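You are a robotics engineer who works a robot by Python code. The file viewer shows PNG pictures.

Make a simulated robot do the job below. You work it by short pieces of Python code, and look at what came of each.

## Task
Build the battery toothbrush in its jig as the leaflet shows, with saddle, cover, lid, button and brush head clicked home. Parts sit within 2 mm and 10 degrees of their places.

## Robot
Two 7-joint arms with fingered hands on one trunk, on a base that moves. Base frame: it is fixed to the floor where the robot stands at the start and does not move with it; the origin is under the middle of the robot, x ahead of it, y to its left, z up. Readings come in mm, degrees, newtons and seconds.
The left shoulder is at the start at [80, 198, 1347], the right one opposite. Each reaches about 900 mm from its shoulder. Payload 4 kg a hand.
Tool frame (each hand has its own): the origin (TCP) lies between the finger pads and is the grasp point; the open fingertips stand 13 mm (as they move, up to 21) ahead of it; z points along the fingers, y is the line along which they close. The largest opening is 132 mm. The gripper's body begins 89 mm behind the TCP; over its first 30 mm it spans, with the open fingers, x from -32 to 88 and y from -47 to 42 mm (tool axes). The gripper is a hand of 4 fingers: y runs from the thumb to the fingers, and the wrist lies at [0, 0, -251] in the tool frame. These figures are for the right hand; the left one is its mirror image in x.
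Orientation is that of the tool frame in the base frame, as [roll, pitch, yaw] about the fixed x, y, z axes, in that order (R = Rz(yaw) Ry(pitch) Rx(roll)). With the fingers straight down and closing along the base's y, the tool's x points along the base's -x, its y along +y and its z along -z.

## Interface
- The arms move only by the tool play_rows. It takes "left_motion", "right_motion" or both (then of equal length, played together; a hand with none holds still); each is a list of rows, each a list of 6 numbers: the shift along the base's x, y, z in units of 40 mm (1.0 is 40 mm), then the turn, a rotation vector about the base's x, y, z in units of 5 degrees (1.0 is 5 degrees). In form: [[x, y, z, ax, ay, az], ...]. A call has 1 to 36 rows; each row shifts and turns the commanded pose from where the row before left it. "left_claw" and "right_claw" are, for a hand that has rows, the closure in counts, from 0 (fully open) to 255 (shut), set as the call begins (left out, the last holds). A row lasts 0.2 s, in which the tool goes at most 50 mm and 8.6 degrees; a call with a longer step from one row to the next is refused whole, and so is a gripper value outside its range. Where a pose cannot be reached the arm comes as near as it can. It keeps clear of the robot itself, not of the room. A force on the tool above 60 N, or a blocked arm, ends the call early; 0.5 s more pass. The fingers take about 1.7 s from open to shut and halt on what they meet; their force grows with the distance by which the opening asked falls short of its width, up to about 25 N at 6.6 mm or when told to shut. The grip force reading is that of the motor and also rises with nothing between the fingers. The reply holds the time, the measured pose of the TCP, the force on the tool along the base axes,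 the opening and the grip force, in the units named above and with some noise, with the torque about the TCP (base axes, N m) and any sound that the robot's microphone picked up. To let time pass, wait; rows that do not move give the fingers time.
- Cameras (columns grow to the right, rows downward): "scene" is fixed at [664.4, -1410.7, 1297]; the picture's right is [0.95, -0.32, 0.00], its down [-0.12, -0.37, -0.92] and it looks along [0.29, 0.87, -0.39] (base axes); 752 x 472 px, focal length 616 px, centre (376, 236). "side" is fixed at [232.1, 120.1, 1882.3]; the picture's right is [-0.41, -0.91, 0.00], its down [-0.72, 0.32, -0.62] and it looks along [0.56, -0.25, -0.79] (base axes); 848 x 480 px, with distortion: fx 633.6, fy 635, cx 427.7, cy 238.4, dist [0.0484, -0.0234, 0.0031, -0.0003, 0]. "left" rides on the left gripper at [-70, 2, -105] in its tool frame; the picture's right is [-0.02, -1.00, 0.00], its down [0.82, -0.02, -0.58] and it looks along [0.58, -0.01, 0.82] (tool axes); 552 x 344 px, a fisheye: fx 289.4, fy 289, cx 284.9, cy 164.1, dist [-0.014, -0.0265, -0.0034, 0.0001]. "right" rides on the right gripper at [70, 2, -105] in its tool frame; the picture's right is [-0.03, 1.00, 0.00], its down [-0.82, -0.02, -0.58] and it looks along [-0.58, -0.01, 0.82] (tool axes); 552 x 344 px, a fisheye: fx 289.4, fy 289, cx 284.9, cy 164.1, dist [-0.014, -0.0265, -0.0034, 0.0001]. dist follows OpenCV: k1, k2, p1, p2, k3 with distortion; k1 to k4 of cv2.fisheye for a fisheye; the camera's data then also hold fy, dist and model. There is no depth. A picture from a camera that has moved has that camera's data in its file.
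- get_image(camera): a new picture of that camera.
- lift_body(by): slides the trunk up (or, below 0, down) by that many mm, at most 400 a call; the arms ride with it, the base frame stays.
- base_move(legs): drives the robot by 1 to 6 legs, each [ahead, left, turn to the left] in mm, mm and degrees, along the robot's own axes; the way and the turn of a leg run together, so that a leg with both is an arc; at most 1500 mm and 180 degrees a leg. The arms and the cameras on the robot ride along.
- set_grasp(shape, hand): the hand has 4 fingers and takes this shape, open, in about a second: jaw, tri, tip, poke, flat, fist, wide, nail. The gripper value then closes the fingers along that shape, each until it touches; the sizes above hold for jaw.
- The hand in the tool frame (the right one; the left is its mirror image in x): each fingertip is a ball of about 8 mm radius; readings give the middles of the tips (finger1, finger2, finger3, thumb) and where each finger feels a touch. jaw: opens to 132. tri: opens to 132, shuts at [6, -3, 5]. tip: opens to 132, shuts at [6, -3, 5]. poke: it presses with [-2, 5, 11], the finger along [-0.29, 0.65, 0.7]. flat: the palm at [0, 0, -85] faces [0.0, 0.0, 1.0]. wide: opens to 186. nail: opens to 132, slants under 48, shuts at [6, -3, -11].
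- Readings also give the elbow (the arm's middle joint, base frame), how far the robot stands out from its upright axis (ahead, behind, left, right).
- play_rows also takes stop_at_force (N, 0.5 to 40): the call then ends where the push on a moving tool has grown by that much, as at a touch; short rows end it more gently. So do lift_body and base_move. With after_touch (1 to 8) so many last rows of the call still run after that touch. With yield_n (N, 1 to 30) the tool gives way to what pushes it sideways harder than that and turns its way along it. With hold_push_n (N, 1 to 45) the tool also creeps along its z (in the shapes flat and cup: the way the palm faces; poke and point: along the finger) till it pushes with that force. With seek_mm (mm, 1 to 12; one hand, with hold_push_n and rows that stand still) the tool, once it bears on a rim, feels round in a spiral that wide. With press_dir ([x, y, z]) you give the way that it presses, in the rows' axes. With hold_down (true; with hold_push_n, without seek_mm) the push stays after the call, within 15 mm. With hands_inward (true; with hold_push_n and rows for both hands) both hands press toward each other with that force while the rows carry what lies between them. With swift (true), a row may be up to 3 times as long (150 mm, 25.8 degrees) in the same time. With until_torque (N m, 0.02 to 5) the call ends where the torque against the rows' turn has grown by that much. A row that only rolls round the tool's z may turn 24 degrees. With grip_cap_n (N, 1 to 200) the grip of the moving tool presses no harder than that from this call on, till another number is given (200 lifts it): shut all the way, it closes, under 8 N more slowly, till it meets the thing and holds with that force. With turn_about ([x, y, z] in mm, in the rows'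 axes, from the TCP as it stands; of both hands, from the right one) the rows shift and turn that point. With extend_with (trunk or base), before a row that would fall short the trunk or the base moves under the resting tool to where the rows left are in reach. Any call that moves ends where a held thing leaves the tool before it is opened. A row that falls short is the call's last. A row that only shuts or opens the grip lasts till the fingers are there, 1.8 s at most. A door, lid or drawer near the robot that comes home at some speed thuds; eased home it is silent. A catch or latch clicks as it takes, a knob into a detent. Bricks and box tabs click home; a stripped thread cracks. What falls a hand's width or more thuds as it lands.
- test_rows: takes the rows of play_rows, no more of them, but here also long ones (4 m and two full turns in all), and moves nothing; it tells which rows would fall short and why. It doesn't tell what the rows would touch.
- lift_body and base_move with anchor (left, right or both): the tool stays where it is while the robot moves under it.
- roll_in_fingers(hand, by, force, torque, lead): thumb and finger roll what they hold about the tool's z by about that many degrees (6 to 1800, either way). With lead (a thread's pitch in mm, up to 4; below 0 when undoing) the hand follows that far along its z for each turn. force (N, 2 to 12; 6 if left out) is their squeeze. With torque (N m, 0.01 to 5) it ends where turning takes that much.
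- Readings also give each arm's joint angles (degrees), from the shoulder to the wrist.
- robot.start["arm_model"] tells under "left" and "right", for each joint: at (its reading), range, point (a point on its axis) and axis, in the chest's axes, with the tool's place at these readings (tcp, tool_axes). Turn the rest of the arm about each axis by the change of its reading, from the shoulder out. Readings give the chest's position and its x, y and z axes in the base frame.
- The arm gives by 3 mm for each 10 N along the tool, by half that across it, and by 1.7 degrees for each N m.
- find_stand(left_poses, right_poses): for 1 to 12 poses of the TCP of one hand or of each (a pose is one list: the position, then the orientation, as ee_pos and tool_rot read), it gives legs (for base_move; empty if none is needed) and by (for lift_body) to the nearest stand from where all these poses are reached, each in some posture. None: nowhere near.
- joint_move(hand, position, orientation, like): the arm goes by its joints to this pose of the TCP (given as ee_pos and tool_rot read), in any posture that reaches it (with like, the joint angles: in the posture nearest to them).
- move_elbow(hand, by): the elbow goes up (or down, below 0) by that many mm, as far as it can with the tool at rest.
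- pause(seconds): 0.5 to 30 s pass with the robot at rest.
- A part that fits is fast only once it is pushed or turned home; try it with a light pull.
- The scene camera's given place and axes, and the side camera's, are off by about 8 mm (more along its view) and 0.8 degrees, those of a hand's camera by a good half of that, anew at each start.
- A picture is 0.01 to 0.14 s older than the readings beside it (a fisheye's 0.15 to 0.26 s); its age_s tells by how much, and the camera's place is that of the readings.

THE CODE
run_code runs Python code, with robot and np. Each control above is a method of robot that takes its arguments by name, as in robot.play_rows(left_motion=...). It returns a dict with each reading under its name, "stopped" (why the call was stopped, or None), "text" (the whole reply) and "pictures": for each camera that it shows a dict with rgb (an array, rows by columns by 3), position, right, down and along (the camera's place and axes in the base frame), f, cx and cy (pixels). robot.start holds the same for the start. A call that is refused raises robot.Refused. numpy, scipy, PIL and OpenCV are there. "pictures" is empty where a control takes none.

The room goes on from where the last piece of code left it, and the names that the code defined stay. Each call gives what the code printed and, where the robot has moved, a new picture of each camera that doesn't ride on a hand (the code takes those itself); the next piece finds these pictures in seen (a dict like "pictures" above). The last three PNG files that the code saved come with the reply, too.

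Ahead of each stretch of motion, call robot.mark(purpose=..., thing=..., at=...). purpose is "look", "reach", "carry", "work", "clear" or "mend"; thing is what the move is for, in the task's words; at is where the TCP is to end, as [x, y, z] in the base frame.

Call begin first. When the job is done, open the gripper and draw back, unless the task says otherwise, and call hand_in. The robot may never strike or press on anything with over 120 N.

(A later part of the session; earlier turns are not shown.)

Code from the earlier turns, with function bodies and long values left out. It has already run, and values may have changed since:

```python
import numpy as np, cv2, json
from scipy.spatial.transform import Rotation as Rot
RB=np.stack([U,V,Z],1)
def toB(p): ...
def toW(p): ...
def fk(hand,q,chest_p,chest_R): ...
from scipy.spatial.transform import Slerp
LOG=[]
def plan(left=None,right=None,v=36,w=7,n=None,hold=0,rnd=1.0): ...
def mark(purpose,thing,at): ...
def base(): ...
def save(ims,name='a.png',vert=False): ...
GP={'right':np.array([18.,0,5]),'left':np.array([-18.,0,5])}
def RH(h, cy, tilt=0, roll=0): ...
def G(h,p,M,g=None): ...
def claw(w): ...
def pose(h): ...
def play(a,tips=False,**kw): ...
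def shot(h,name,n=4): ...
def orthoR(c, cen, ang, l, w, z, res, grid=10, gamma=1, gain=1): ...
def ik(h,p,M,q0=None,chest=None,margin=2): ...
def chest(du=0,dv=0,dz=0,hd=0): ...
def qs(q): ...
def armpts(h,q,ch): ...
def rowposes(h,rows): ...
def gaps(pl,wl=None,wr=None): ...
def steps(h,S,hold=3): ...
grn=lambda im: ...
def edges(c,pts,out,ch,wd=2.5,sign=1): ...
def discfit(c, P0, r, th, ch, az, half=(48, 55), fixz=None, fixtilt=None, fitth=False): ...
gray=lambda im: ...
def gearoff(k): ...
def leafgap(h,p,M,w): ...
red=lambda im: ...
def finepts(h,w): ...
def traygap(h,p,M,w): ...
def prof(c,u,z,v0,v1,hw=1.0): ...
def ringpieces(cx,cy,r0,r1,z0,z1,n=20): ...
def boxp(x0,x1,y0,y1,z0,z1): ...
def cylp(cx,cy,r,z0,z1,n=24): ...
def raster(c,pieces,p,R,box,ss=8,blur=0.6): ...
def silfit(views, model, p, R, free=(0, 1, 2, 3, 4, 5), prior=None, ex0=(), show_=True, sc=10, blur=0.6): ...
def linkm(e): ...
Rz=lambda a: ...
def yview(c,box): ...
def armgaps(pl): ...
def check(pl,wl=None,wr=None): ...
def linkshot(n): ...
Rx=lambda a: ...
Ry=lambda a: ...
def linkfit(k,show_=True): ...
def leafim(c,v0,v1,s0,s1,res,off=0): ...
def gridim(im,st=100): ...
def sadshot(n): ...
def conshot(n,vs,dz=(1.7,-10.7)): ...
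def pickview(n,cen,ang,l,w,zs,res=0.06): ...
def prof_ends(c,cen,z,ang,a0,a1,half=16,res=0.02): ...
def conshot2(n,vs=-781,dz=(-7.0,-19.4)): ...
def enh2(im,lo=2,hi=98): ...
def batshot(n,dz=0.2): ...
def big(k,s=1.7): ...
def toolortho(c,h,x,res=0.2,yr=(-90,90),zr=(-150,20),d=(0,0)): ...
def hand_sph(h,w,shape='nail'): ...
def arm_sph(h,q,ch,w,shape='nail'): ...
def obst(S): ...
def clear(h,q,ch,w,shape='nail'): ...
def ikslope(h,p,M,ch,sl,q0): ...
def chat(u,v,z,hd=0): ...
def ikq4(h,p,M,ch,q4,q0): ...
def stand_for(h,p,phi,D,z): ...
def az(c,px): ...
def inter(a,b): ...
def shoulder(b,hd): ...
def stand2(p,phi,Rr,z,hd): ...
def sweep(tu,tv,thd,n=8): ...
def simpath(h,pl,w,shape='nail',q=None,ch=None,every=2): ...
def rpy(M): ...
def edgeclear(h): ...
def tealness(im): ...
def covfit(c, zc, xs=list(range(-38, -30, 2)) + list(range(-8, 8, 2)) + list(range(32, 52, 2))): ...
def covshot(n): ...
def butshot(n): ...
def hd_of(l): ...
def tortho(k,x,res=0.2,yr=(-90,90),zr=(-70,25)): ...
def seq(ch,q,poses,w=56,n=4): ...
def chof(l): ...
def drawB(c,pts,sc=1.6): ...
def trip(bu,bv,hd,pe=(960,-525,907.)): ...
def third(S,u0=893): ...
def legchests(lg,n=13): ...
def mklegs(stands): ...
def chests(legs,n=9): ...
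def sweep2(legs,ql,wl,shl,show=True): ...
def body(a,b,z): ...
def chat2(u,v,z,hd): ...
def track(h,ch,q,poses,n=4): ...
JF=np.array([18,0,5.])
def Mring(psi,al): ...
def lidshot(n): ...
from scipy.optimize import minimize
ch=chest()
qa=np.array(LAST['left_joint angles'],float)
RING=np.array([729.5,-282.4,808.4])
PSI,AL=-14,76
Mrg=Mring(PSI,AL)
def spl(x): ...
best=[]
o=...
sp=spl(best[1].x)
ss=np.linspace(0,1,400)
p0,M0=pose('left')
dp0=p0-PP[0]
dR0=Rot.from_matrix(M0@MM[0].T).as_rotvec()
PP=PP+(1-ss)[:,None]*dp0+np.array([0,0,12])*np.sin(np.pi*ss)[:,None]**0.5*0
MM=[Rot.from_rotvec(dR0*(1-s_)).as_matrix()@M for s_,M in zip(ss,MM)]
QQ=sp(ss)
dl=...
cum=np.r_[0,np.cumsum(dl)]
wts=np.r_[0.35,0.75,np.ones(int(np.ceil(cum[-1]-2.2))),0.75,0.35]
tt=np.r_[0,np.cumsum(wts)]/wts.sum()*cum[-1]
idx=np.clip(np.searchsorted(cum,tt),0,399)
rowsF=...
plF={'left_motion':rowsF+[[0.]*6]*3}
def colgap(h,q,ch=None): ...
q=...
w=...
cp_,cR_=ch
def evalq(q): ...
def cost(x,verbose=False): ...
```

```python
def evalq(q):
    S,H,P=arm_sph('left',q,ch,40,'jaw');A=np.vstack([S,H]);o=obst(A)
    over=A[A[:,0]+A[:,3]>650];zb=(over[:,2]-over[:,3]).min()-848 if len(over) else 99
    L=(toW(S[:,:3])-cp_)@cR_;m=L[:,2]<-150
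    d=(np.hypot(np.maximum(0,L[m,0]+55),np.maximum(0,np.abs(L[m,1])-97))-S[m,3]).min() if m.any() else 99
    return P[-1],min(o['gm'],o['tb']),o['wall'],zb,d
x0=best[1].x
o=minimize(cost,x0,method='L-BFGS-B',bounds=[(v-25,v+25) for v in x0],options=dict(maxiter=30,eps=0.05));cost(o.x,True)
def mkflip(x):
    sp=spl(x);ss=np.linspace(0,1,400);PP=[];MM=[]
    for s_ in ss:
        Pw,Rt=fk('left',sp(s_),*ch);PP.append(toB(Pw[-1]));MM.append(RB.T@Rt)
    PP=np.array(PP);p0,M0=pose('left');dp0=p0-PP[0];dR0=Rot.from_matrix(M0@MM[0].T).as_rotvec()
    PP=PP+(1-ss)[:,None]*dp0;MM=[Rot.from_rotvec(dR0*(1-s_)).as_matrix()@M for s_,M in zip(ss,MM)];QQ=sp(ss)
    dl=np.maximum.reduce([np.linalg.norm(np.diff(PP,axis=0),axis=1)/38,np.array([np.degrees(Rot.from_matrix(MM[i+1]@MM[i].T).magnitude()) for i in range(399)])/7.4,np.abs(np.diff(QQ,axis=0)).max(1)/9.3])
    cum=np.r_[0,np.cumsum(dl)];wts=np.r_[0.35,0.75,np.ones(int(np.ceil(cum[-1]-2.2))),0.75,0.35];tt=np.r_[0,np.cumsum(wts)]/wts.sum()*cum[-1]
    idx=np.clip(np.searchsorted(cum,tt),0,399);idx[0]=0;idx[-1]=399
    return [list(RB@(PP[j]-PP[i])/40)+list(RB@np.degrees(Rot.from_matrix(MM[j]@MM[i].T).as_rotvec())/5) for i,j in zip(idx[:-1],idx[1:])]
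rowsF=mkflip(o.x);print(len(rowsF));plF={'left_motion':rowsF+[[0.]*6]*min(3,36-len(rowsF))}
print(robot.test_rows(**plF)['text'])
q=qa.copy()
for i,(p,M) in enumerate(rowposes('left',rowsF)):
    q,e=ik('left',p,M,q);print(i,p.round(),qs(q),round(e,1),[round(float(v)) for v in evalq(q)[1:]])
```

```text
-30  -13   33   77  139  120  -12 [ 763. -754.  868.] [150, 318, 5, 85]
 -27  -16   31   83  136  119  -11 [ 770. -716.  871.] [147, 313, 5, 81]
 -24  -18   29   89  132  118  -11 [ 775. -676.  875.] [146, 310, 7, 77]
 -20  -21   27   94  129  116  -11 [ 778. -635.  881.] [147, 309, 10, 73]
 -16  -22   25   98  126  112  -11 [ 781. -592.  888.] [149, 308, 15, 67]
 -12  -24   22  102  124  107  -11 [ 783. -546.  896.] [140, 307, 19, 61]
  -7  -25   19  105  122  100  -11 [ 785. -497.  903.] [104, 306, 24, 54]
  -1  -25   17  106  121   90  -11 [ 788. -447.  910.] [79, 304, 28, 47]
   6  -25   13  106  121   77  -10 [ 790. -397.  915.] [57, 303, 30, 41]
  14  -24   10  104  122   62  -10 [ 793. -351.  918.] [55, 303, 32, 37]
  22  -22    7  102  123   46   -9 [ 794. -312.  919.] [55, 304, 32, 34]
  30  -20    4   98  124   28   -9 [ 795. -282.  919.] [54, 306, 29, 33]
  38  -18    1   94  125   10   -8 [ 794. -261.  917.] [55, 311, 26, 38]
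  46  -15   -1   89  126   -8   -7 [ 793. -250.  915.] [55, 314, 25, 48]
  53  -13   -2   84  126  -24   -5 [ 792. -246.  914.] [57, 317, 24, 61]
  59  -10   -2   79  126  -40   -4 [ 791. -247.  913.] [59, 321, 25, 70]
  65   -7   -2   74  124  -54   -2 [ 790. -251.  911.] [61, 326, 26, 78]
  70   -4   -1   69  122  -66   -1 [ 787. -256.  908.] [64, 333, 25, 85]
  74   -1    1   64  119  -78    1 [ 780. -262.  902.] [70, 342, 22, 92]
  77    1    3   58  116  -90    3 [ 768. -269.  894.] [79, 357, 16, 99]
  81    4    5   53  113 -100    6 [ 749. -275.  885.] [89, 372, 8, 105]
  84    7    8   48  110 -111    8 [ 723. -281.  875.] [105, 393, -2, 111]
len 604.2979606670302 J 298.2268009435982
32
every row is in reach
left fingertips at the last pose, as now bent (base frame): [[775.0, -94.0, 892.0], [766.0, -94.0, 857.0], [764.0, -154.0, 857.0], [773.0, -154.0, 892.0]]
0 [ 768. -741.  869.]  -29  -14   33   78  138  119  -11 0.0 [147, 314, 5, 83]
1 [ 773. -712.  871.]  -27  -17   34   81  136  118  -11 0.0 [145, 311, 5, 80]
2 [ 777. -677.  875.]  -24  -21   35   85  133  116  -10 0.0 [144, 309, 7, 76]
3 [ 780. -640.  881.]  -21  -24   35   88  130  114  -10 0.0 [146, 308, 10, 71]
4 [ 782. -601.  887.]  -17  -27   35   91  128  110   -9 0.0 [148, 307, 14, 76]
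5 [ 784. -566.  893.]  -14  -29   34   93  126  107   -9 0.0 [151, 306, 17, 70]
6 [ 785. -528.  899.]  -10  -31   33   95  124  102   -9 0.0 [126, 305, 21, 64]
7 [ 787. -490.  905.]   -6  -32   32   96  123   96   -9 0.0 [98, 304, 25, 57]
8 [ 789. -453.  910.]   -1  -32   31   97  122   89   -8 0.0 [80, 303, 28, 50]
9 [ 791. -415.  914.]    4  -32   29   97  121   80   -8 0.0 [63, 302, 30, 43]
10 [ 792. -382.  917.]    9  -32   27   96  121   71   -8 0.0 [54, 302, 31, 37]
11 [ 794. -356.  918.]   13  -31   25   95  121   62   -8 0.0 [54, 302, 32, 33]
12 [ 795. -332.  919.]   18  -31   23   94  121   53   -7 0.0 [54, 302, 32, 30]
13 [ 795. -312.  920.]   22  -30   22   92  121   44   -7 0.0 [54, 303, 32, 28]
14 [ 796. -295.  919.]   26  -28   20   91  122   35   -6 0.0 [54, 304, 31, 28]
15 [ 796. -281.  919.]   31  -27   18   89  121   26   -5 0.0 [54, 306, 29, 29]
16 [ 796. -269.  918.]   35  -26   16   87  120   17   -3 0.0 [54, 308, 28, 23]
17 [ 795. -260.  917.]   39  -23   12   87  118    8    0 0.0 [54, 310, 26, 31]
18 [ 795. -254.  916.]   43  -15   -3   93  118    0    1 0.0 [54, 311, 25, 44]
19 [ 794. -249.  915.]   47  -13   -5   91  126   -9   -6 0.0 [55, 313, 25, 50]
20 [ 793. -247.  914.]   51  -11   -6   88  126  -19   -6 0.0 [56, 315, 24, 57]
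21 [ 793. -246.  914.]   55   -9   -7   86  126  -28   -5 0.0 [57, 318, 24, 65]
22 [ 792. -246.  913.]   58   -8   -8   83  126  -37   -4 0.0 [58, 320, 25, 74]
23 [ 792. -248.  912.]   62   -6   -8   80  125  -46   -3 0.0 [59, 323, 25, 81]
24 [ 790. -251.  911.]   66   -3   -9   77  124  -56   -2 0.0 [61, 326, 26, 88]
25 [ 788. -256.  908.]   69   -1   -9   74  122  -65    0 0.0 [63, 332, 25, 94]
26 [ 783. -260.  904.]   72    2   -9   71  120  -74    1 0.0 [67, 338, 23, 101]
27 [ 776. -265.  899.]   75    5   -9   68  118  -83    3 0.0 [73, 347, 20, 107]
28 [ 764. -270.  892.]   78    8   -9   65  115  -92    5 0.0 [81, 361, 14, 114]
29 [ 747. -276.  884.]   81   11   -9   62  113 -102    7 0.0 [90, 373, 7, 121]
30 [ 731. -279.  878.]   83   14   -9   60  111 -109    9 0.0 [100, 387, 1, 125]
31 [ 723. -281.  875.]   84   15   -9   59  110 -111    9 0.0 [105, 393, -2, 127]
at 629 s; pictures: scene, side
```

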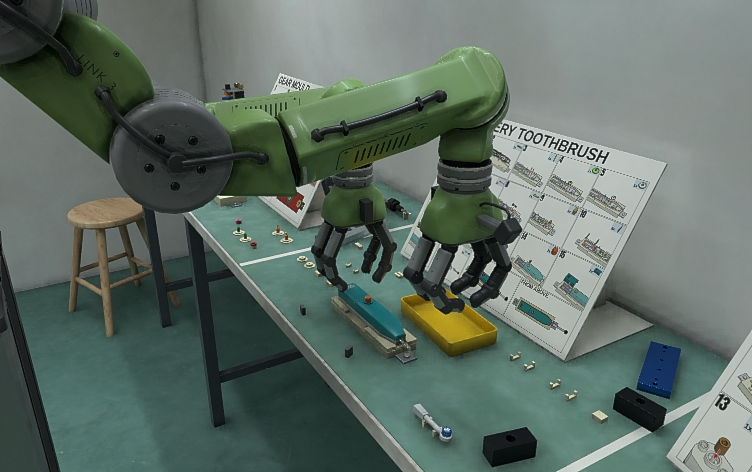

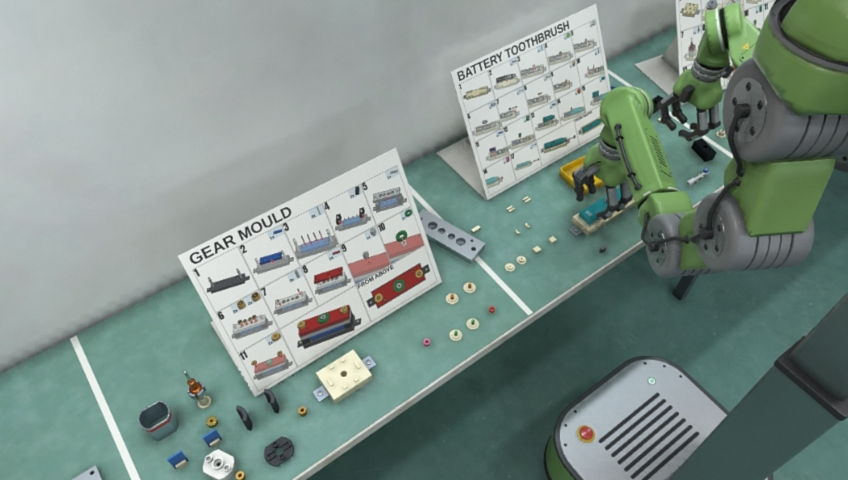

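```python
ps=[pose('left')]+rowposes('left',rowsF);ic=19
zc=ps[ic][1][:,2];bend=Rot.from_matrix(ps[ic+1][1]@ps[ic-1][1].T).as_rotvec()
Pw,Rt=fk('left',spl(o.x)(0.6),*ch)
dz=ps[ic+1][1][:,2]-ps[ic-1][1][:,2]
def bumped(a,ax):
    out=[]
    for i,(p,M) in enumerate(ps):
        w=np.cos(np.pi/2*np.clip((i-ic)/11,-1,1))**2;Rb=Rot.from_rotvec(np.radians(a*w)*ax).as_matrix()
        wr=p-251*M[:,2];M2=Rb@M;out.append((wr+251*M2[:,2],M2))
    return out
def simposes(P_,sub=2):
    q=qa.copy();Q=[q]
    for (p0_,M0_),(p1_,M1_) in zip(P_[:-1],P_[1:]):
        for t in np.linspace(0,1,sub+1)[1:]:
            q,e=ik('left',p0_+(p1_-p0_)*t,Slerp([0,1],Rot.from_matrix([M0_,M1_]))(t).as_matrix(),q)
        Q.append(q)
    return np.array(Q)
# joint-6 axis at the crossing
qc=spl(o.x)(0.6);qc[5]=0;z0=(RB.T@fk('left',qc,*ch)[1])[:,2];qc[5]=1;z1=(RB.T@fk('left',qc,*ch)[1])[:,2]
ax=(z1-z0)/np.linalg.norm(z1-z0)
for a in (-3,-2,-1,0,1,2,3):
    Q=simposes(bumped(a,ax));print(a,round((np.diff(Q,2,axis=0)**2).sum()),qs(Q[ic-2]),'|',qs(Q[ic+2]),'|',qs(Q[-1]))
```

```text
-3 15410   35  -24   13   89  111   18    6 |   51  -21   15   75  -50   20  150 |   84    7    8   48 -142  111  116
-2 20930   35  -25   14   89  114   17    3 |   51  -27   28   66  -48   22  148 |   84    4   17   41 -142  110  114
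-1 27887   35  -25   15   88  117   17    0 |   51   -2  -24   97  -59   19  161 |   84   21  -22   64 -142  111  117
0 865   35  -25   16   87  121   17   -3 |   51  -10   -8   89  126  -19   -6 |   84   15  -11   59  110 -111    9
1 75   35  -26   17   87  124   17   -6 |   51  -18    8   80  126  -20   -5 |   84    9    3   52  110 -111    8
2 121   35  -26   18   86  127   17  -10 |   51  -24   21   71  128  -21   -7 |   84    5   13   44  110 -110    7
3 315   35  -27   19   86  130   17  -13 |   51  -29   32   63  131  -22  -10 |   84    2   21   36  109 -110    4
at 629 s; pictures: none, as the robot has not moved
```

```python
def torows(P_): return [list(RB@(b[0]-a[0])/40)+list(RB@np.degrees(Rot.from_matrix(b[1]@a[1].T).as_rotvec())/5) for a,b in zip(P_[:-1],P_[1:])]
Mpl=RH('left',270,14)
later=[G('left',RING,Mrg,JF),G('left',(725,-290,870),Mring(PSI,70),JF),G('left',(765,-560,890),RH('left',305,-25),JF),G('left',(765,-800,880),RH('left',280,0),JF)]
for a in (-2,-1,0,1,2,3,4,5):
    P_=bumped(a,ax);t=robot.test_rows(left_motion=torows(P_+later))['text'];print(a,t.split('\n')[0][:400])
P_=bumped(1.7,ax);rowsF=torows(P_);print(max(np.linalg.norm(r[3:])*5 for r in rowsF),max(np.linalg.norm(r[:3])*40 for r in rowsF))
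Q=simposes(P_);print([ [round(float(v)) for v in evalq(q)[1:]] for q in Q[8:24]])
```

```text
-2 left hand would fall short: row 35, 36 (row 35: the arm would meet the robot's body; short by 119.0 mm and 25.0 degrees; another posture of the arm reaches the last pose; with extend_with the robot looks for a place from which the rows are in reach)
-1 every row is in reach
0 every row is in reach
1 every row is in reach
2 every row is in reach
3 every row is in reach
4 every row is in reach
5 every row is in reach
7.295794643233889 39.233823533312446
[[98, 304, 25, 57], [80, 303, 28, 50], [63, 302, 29, 43], [54, 302, 30, 37], [53, 301, 31, 33], [53, 302, 30, 30], [52, 302, 29, 28], [51, 303, 27, 28], [50, 305, 25, 29], [50, 307, 23, 22], [50, 309, 21, 24], [50, 310, 20, 24], [51, 312, 19, 28], [52, 314, 19, 34], [54, 317, 20, 41], [55, 319, 21, 48]]
at 629 s; pictures: scene, side
```

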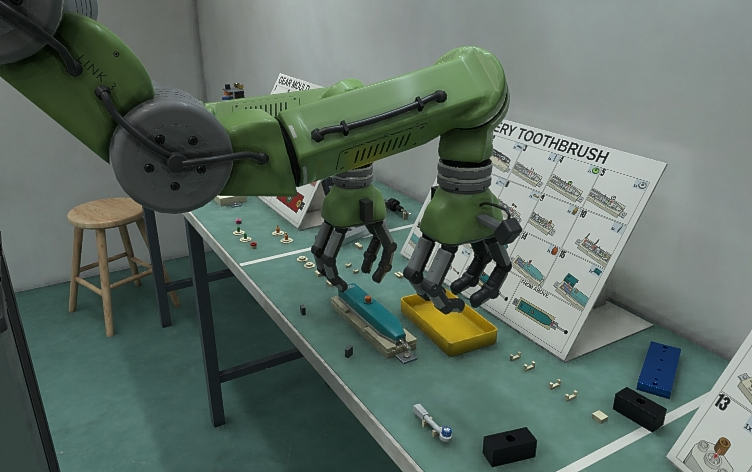

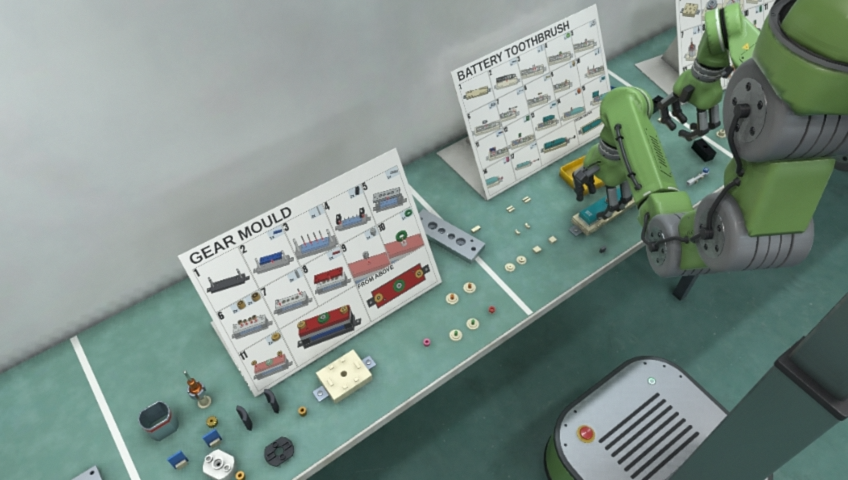

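```python
P_=bumped(1.4,ax);rowsF=torows(P_)
GP['left']=JF
mark('reach','ring',G('left',RING,Mrg,JF)[0])
r=play({'left_motion':rowsF+[[0.]*6]*3},left_claw=claw(24),tips=True)
print(base())
c=shot('left','L182',8);save([big('L182',2)],'a.png');p,M=c['tool'];print(p+M@JF,np.degrees(Rot.from_matrix(M@Mrg.T).as_rotvec()))
save([orthoR(c,RING[:2],PSI,(-25,25),(-70,30),z,0.13,grid=5,gamma=0.8) for z in (800,808)],'b.png')
```

```text
t 636.4 stopped None ['stops so far: 1']
  left G [ 723.68 -281.08  856.56] ypr [166.5  70.1 -13.6] inn [0.3, -0.2, 0.2] F [-0.2 -0.2 -0.3] T [-0.   -0.02  0.02] w 23.6 g 0.0 q [  84    5   14   43  109 -110    6] touch None
   tips [[-18.2, 20.1, 4.9], [17.7, 19.4, 5.5], [17.6, -20.3, 6.0], [-17.2, -19.7, 4.4]]
(array([ 373.57, -771.94, 1429.4 ]), np.float64(0.20440398101966473))
[ 723.68 -281.08  856.56] [-0.05  0.27  0.03]
at 636 s; pictures: scene, side, a.png, b.png
```

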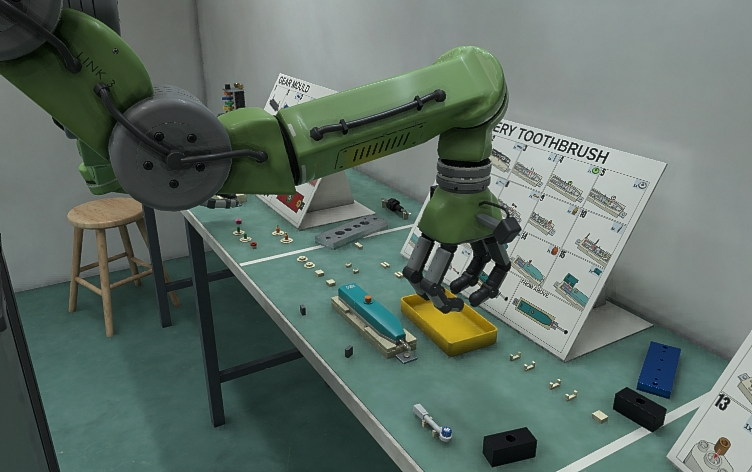

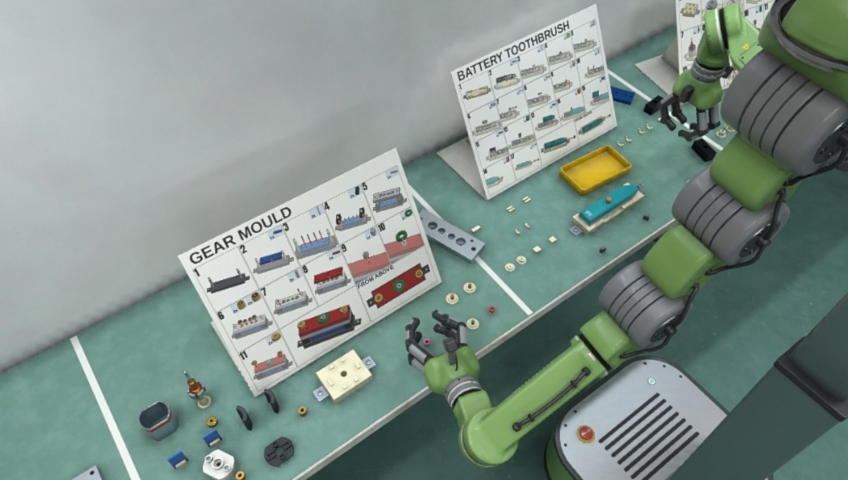

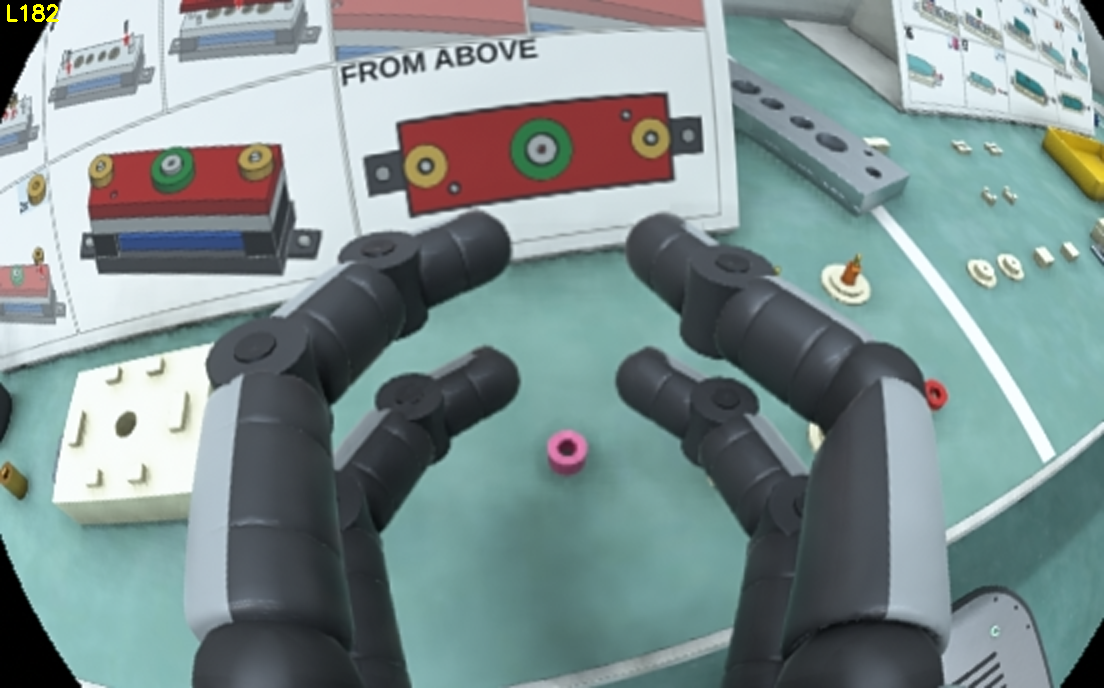

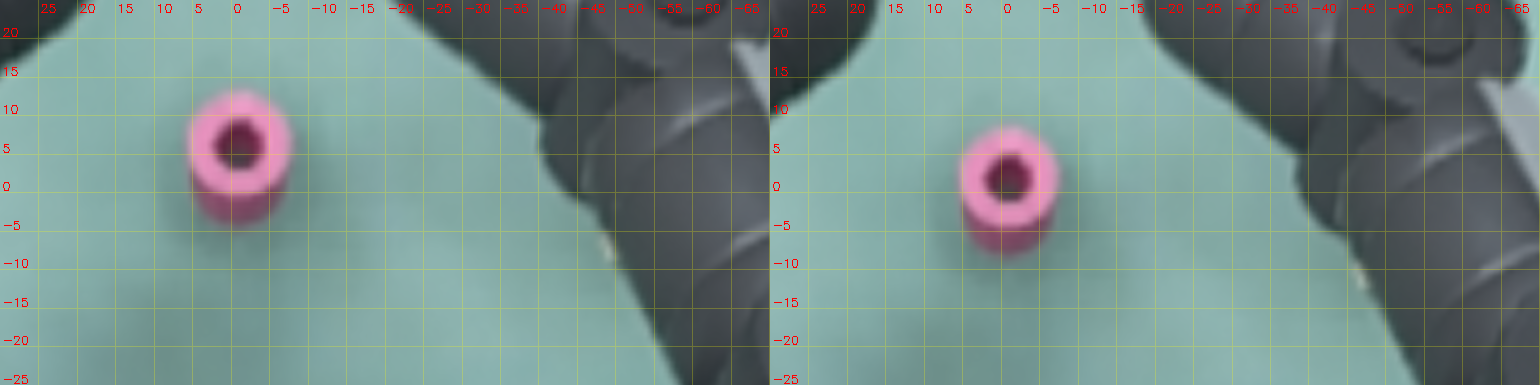

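```python
aa=np.array([np.cos(np.radians(PSI)),np.sin(np.radians(PSI)),0]);bb=np.array([-aa[1],aa[0],0])
RG=RING+1.5*aa-1.0*bb
pl=plan(left=[G('left',RG+[0,0,24],Mrg),G('left',RG+[0,0,6],Mrg)],n=5,hold=3)
print(robot.test_rows(**pl)['text'][:60])
r=play(pl,tips=True,stop_at_force=3)
def ringshot(n):
    c=shot('left',n,8);p,M=c['tool'];g=p+M@JF;print(g,np.degrees(Rot.from_matrix(M@Mrg.T).as_rotvec()).round(1),'g local',((g-RG)@aa).round(2),((g-RG)@bb).round(2))
    save([orthoR(c,RG[:2],PSI,(-18,18),(-25,25),z,0.1,grid=5,gamma=0.8) for z in (800,808,g[2])],'b.png');save([big(n,2)],'a.png');return c
c=ringshot('L183')
```

```text
every row is in reach
left fingertips at the last pose, as n
t 639.2 stopped None ['stops so far: 1']
  left G [ 729.53 -282.78  814.06] ypr [166.3  70.2 -13.6] inn [-2.3, 1.9, -0.7] F [ 0.1 -0.2  0.3] T [ 0.01 -0.   -0.04] w 23.6 g 0.1 q [  83   20    1   27  107 -104  -10] touch None
   tips [[-18.2, 20.1, 4.9], [17.7, 19.4, 5.5], [17.6, -20.3, 6.0], [-17.2, -19.7, 4.4]]
[ 729.53 -282.78  814.06] [-0.1  0.1 -0. ] g local -1.38 0.64
at 639 s; pictures: scene, side, b.png, a.png
```

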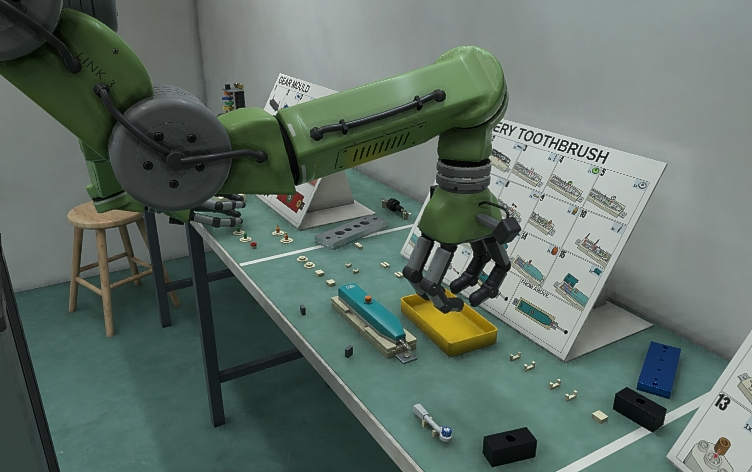

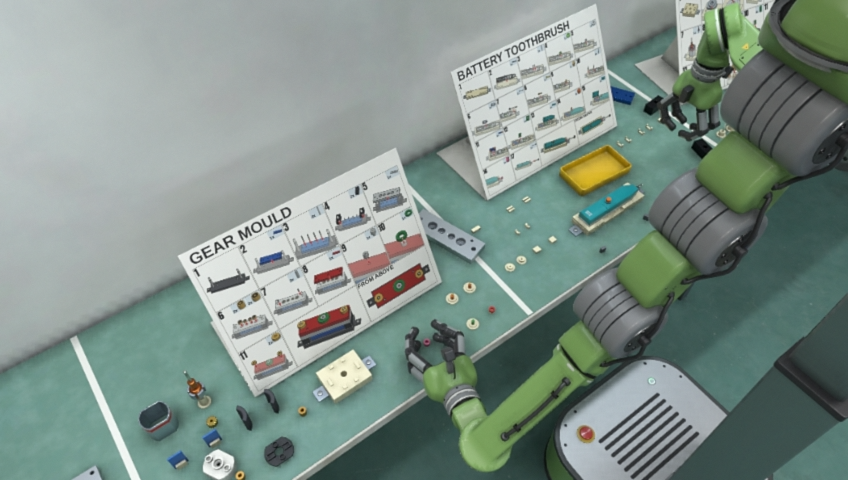

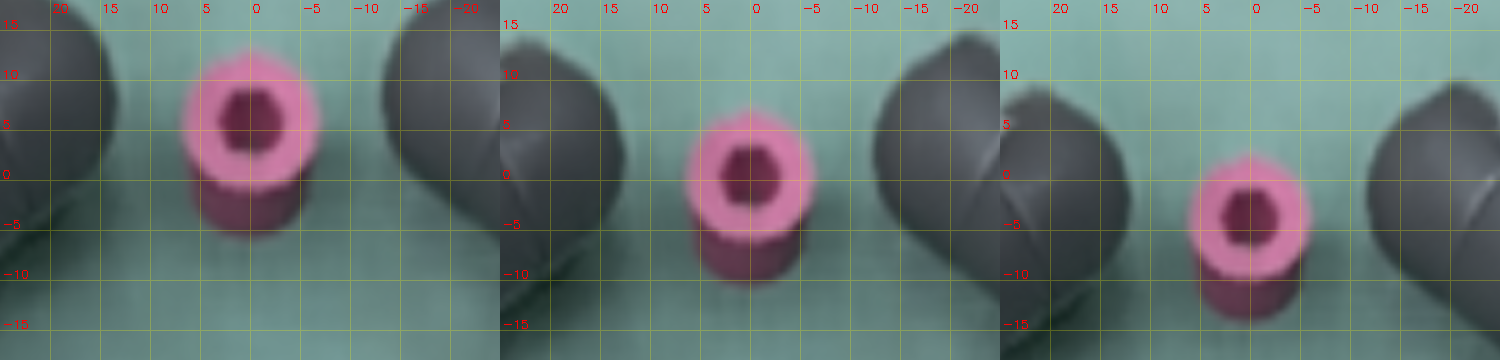

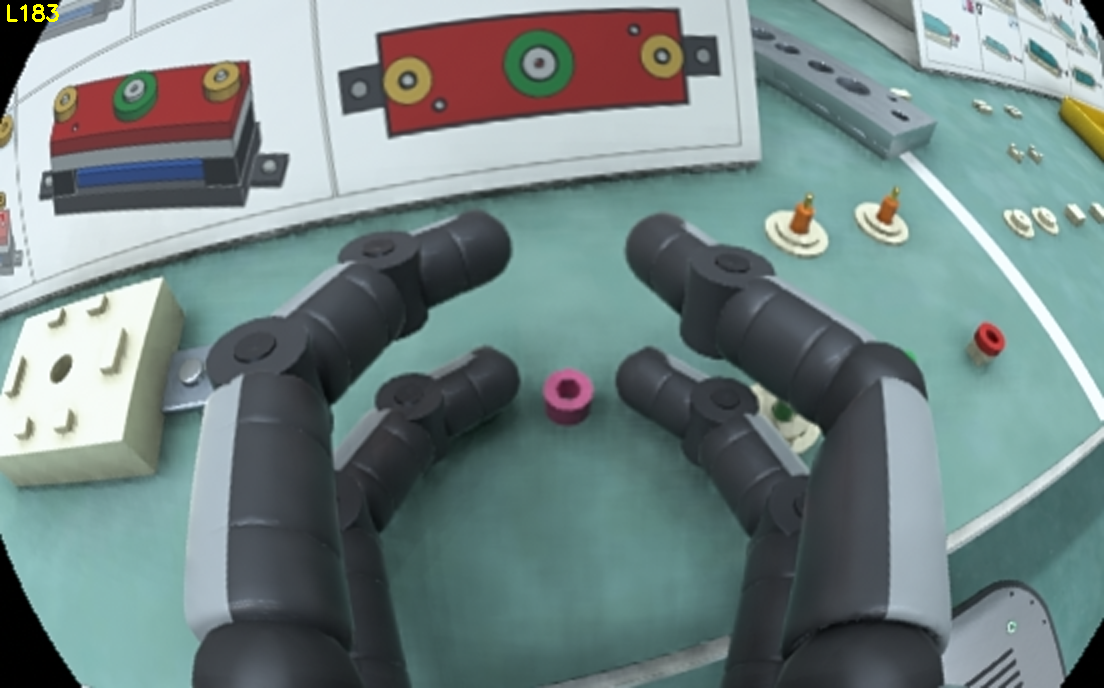

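```python
r=play(steps('left',[aa*1.2+[0,0,-1.5],aa*0.7+[0,0,-2],[0,0,-1.5],[0,0,-1],[0,0,-0.8],[0,0,-0.8]],hold=2),stop_at_force=2,tips=True)
c=ringshot('L184')
```

```text
t 641.2 stopped stopped in row 8 (left hand): the force on the tool changed by as much as was asked; the commanded pose now lies on the row's line, as far along as the tool got ['stops so far: 1', "stopped in row 8 (left hand): the force on the tool changed by as much as was asked; the commanded pose now lies on the row's line, as far along as the tool got"]
  left G [ 731.81 -283.89  807.51] ypr [166.6  70.2 -13.6] inn ([0.8, -0.5, 0.1], 'reset') F [-0.5 -1.   5.7] T [0.   0.02 0.02] w 22.8 g 0.1 q [  83   23    1   20  107 -102  -14] touch [None, [25.3, 19.0, 6.8], [24.3, -19.6, 7.3], None]
   tips [[-18.2, 20.1, 4.9], [17.7, 19.4, 5.5], [17.6, -20.3, 6.0], [-17.2, -19.7, 4.4]]
[ 731.81 -283.89  807.51] [-0.1  0.2  0. ] g local 1.1 0.11
at 641 s; pictures: scene, side, b.png, a.png
```

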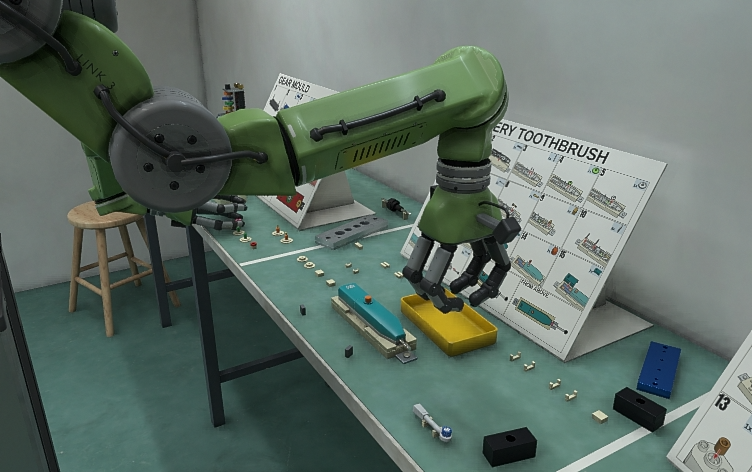

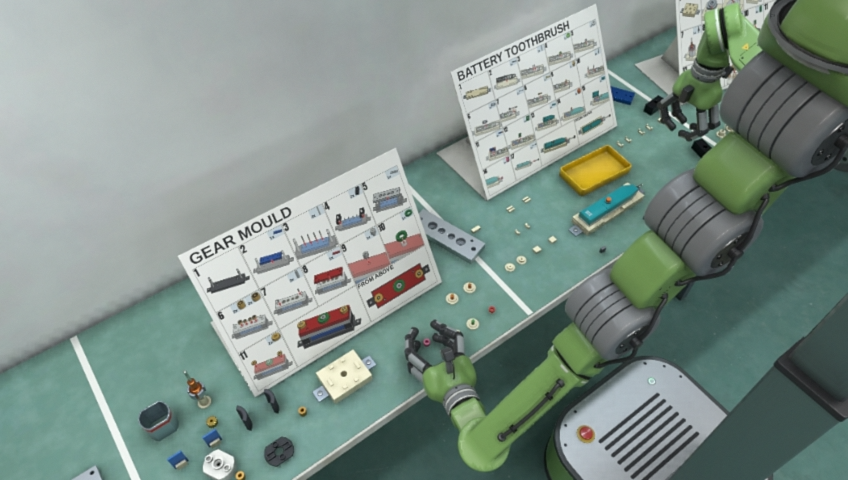

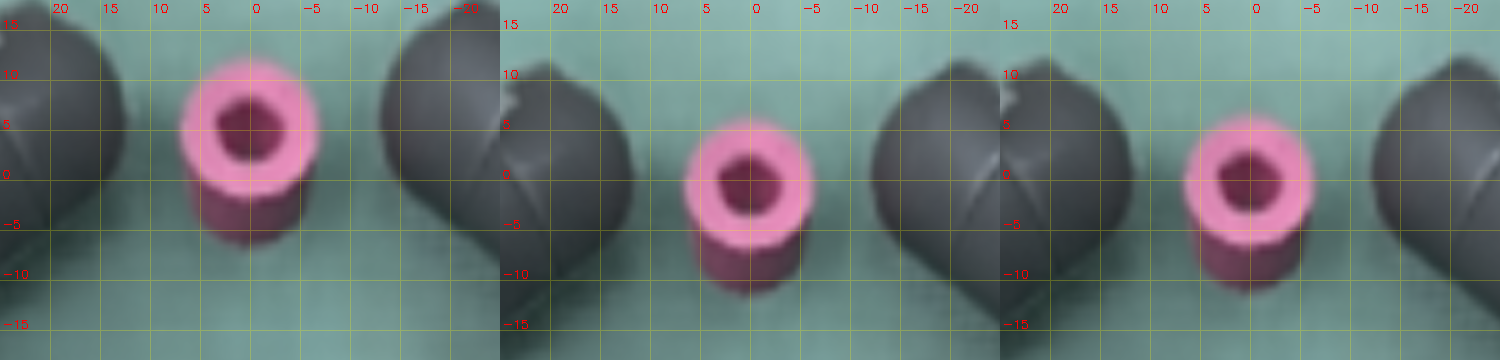

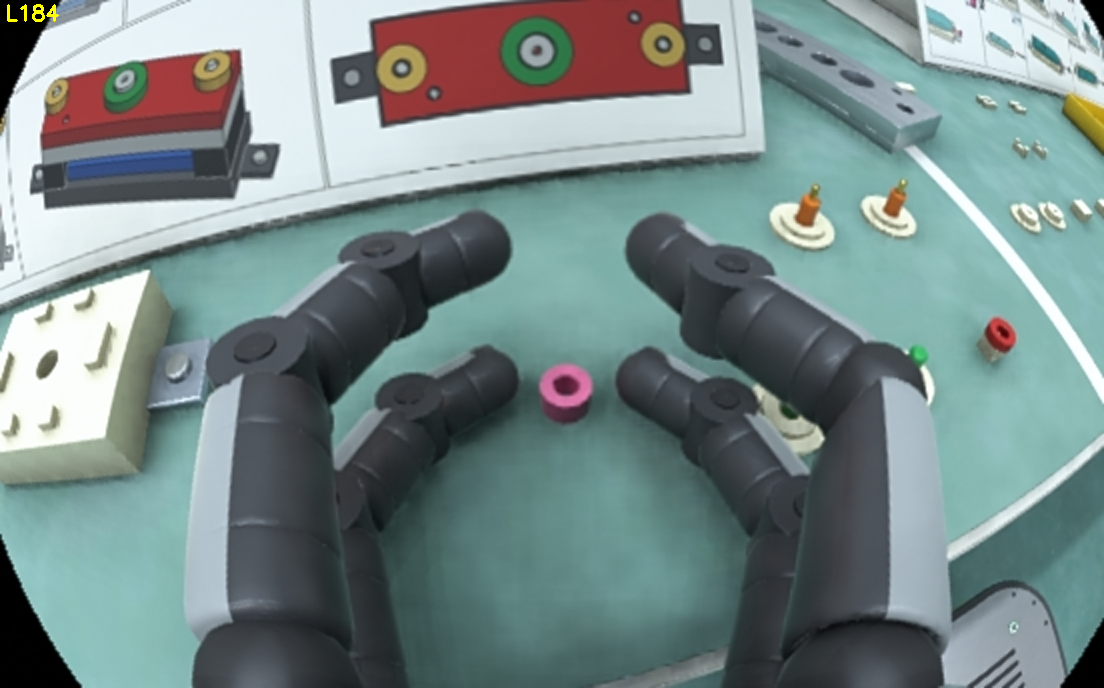

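```python
r=play(steps('left',[-aa*0.4+[0,0,0.7]],hold=6),left_claw=255,grip_cap_n=6,tips=True)
c=ringshot('L185')
```

```text
t 643.6 stopped None ['stops so far: 1']
  left G [ 731.92 -283.79  807.57] ypr [166.6  70.2 -13.5] inn [0.4, -0.2, 0.5] F [-0.2 -0.2  1.4] T [0.   0.01 0.  ] w 0.2 g 6.1 q [  83   22    1   20  107 -102  -14] touch None
   tips [[-18.4, 7.7, 4.5], [18.0, 4.3, 4.5], [19.0, -5.8, 4.7], [-18.2, -3.5, 4.3]]
[ 731.92 -283.79  807.57] [-0.1  0.2  0.1] g local 1.18 0.24
at 644 s; pictures: scene, side, b.png, a.png
```

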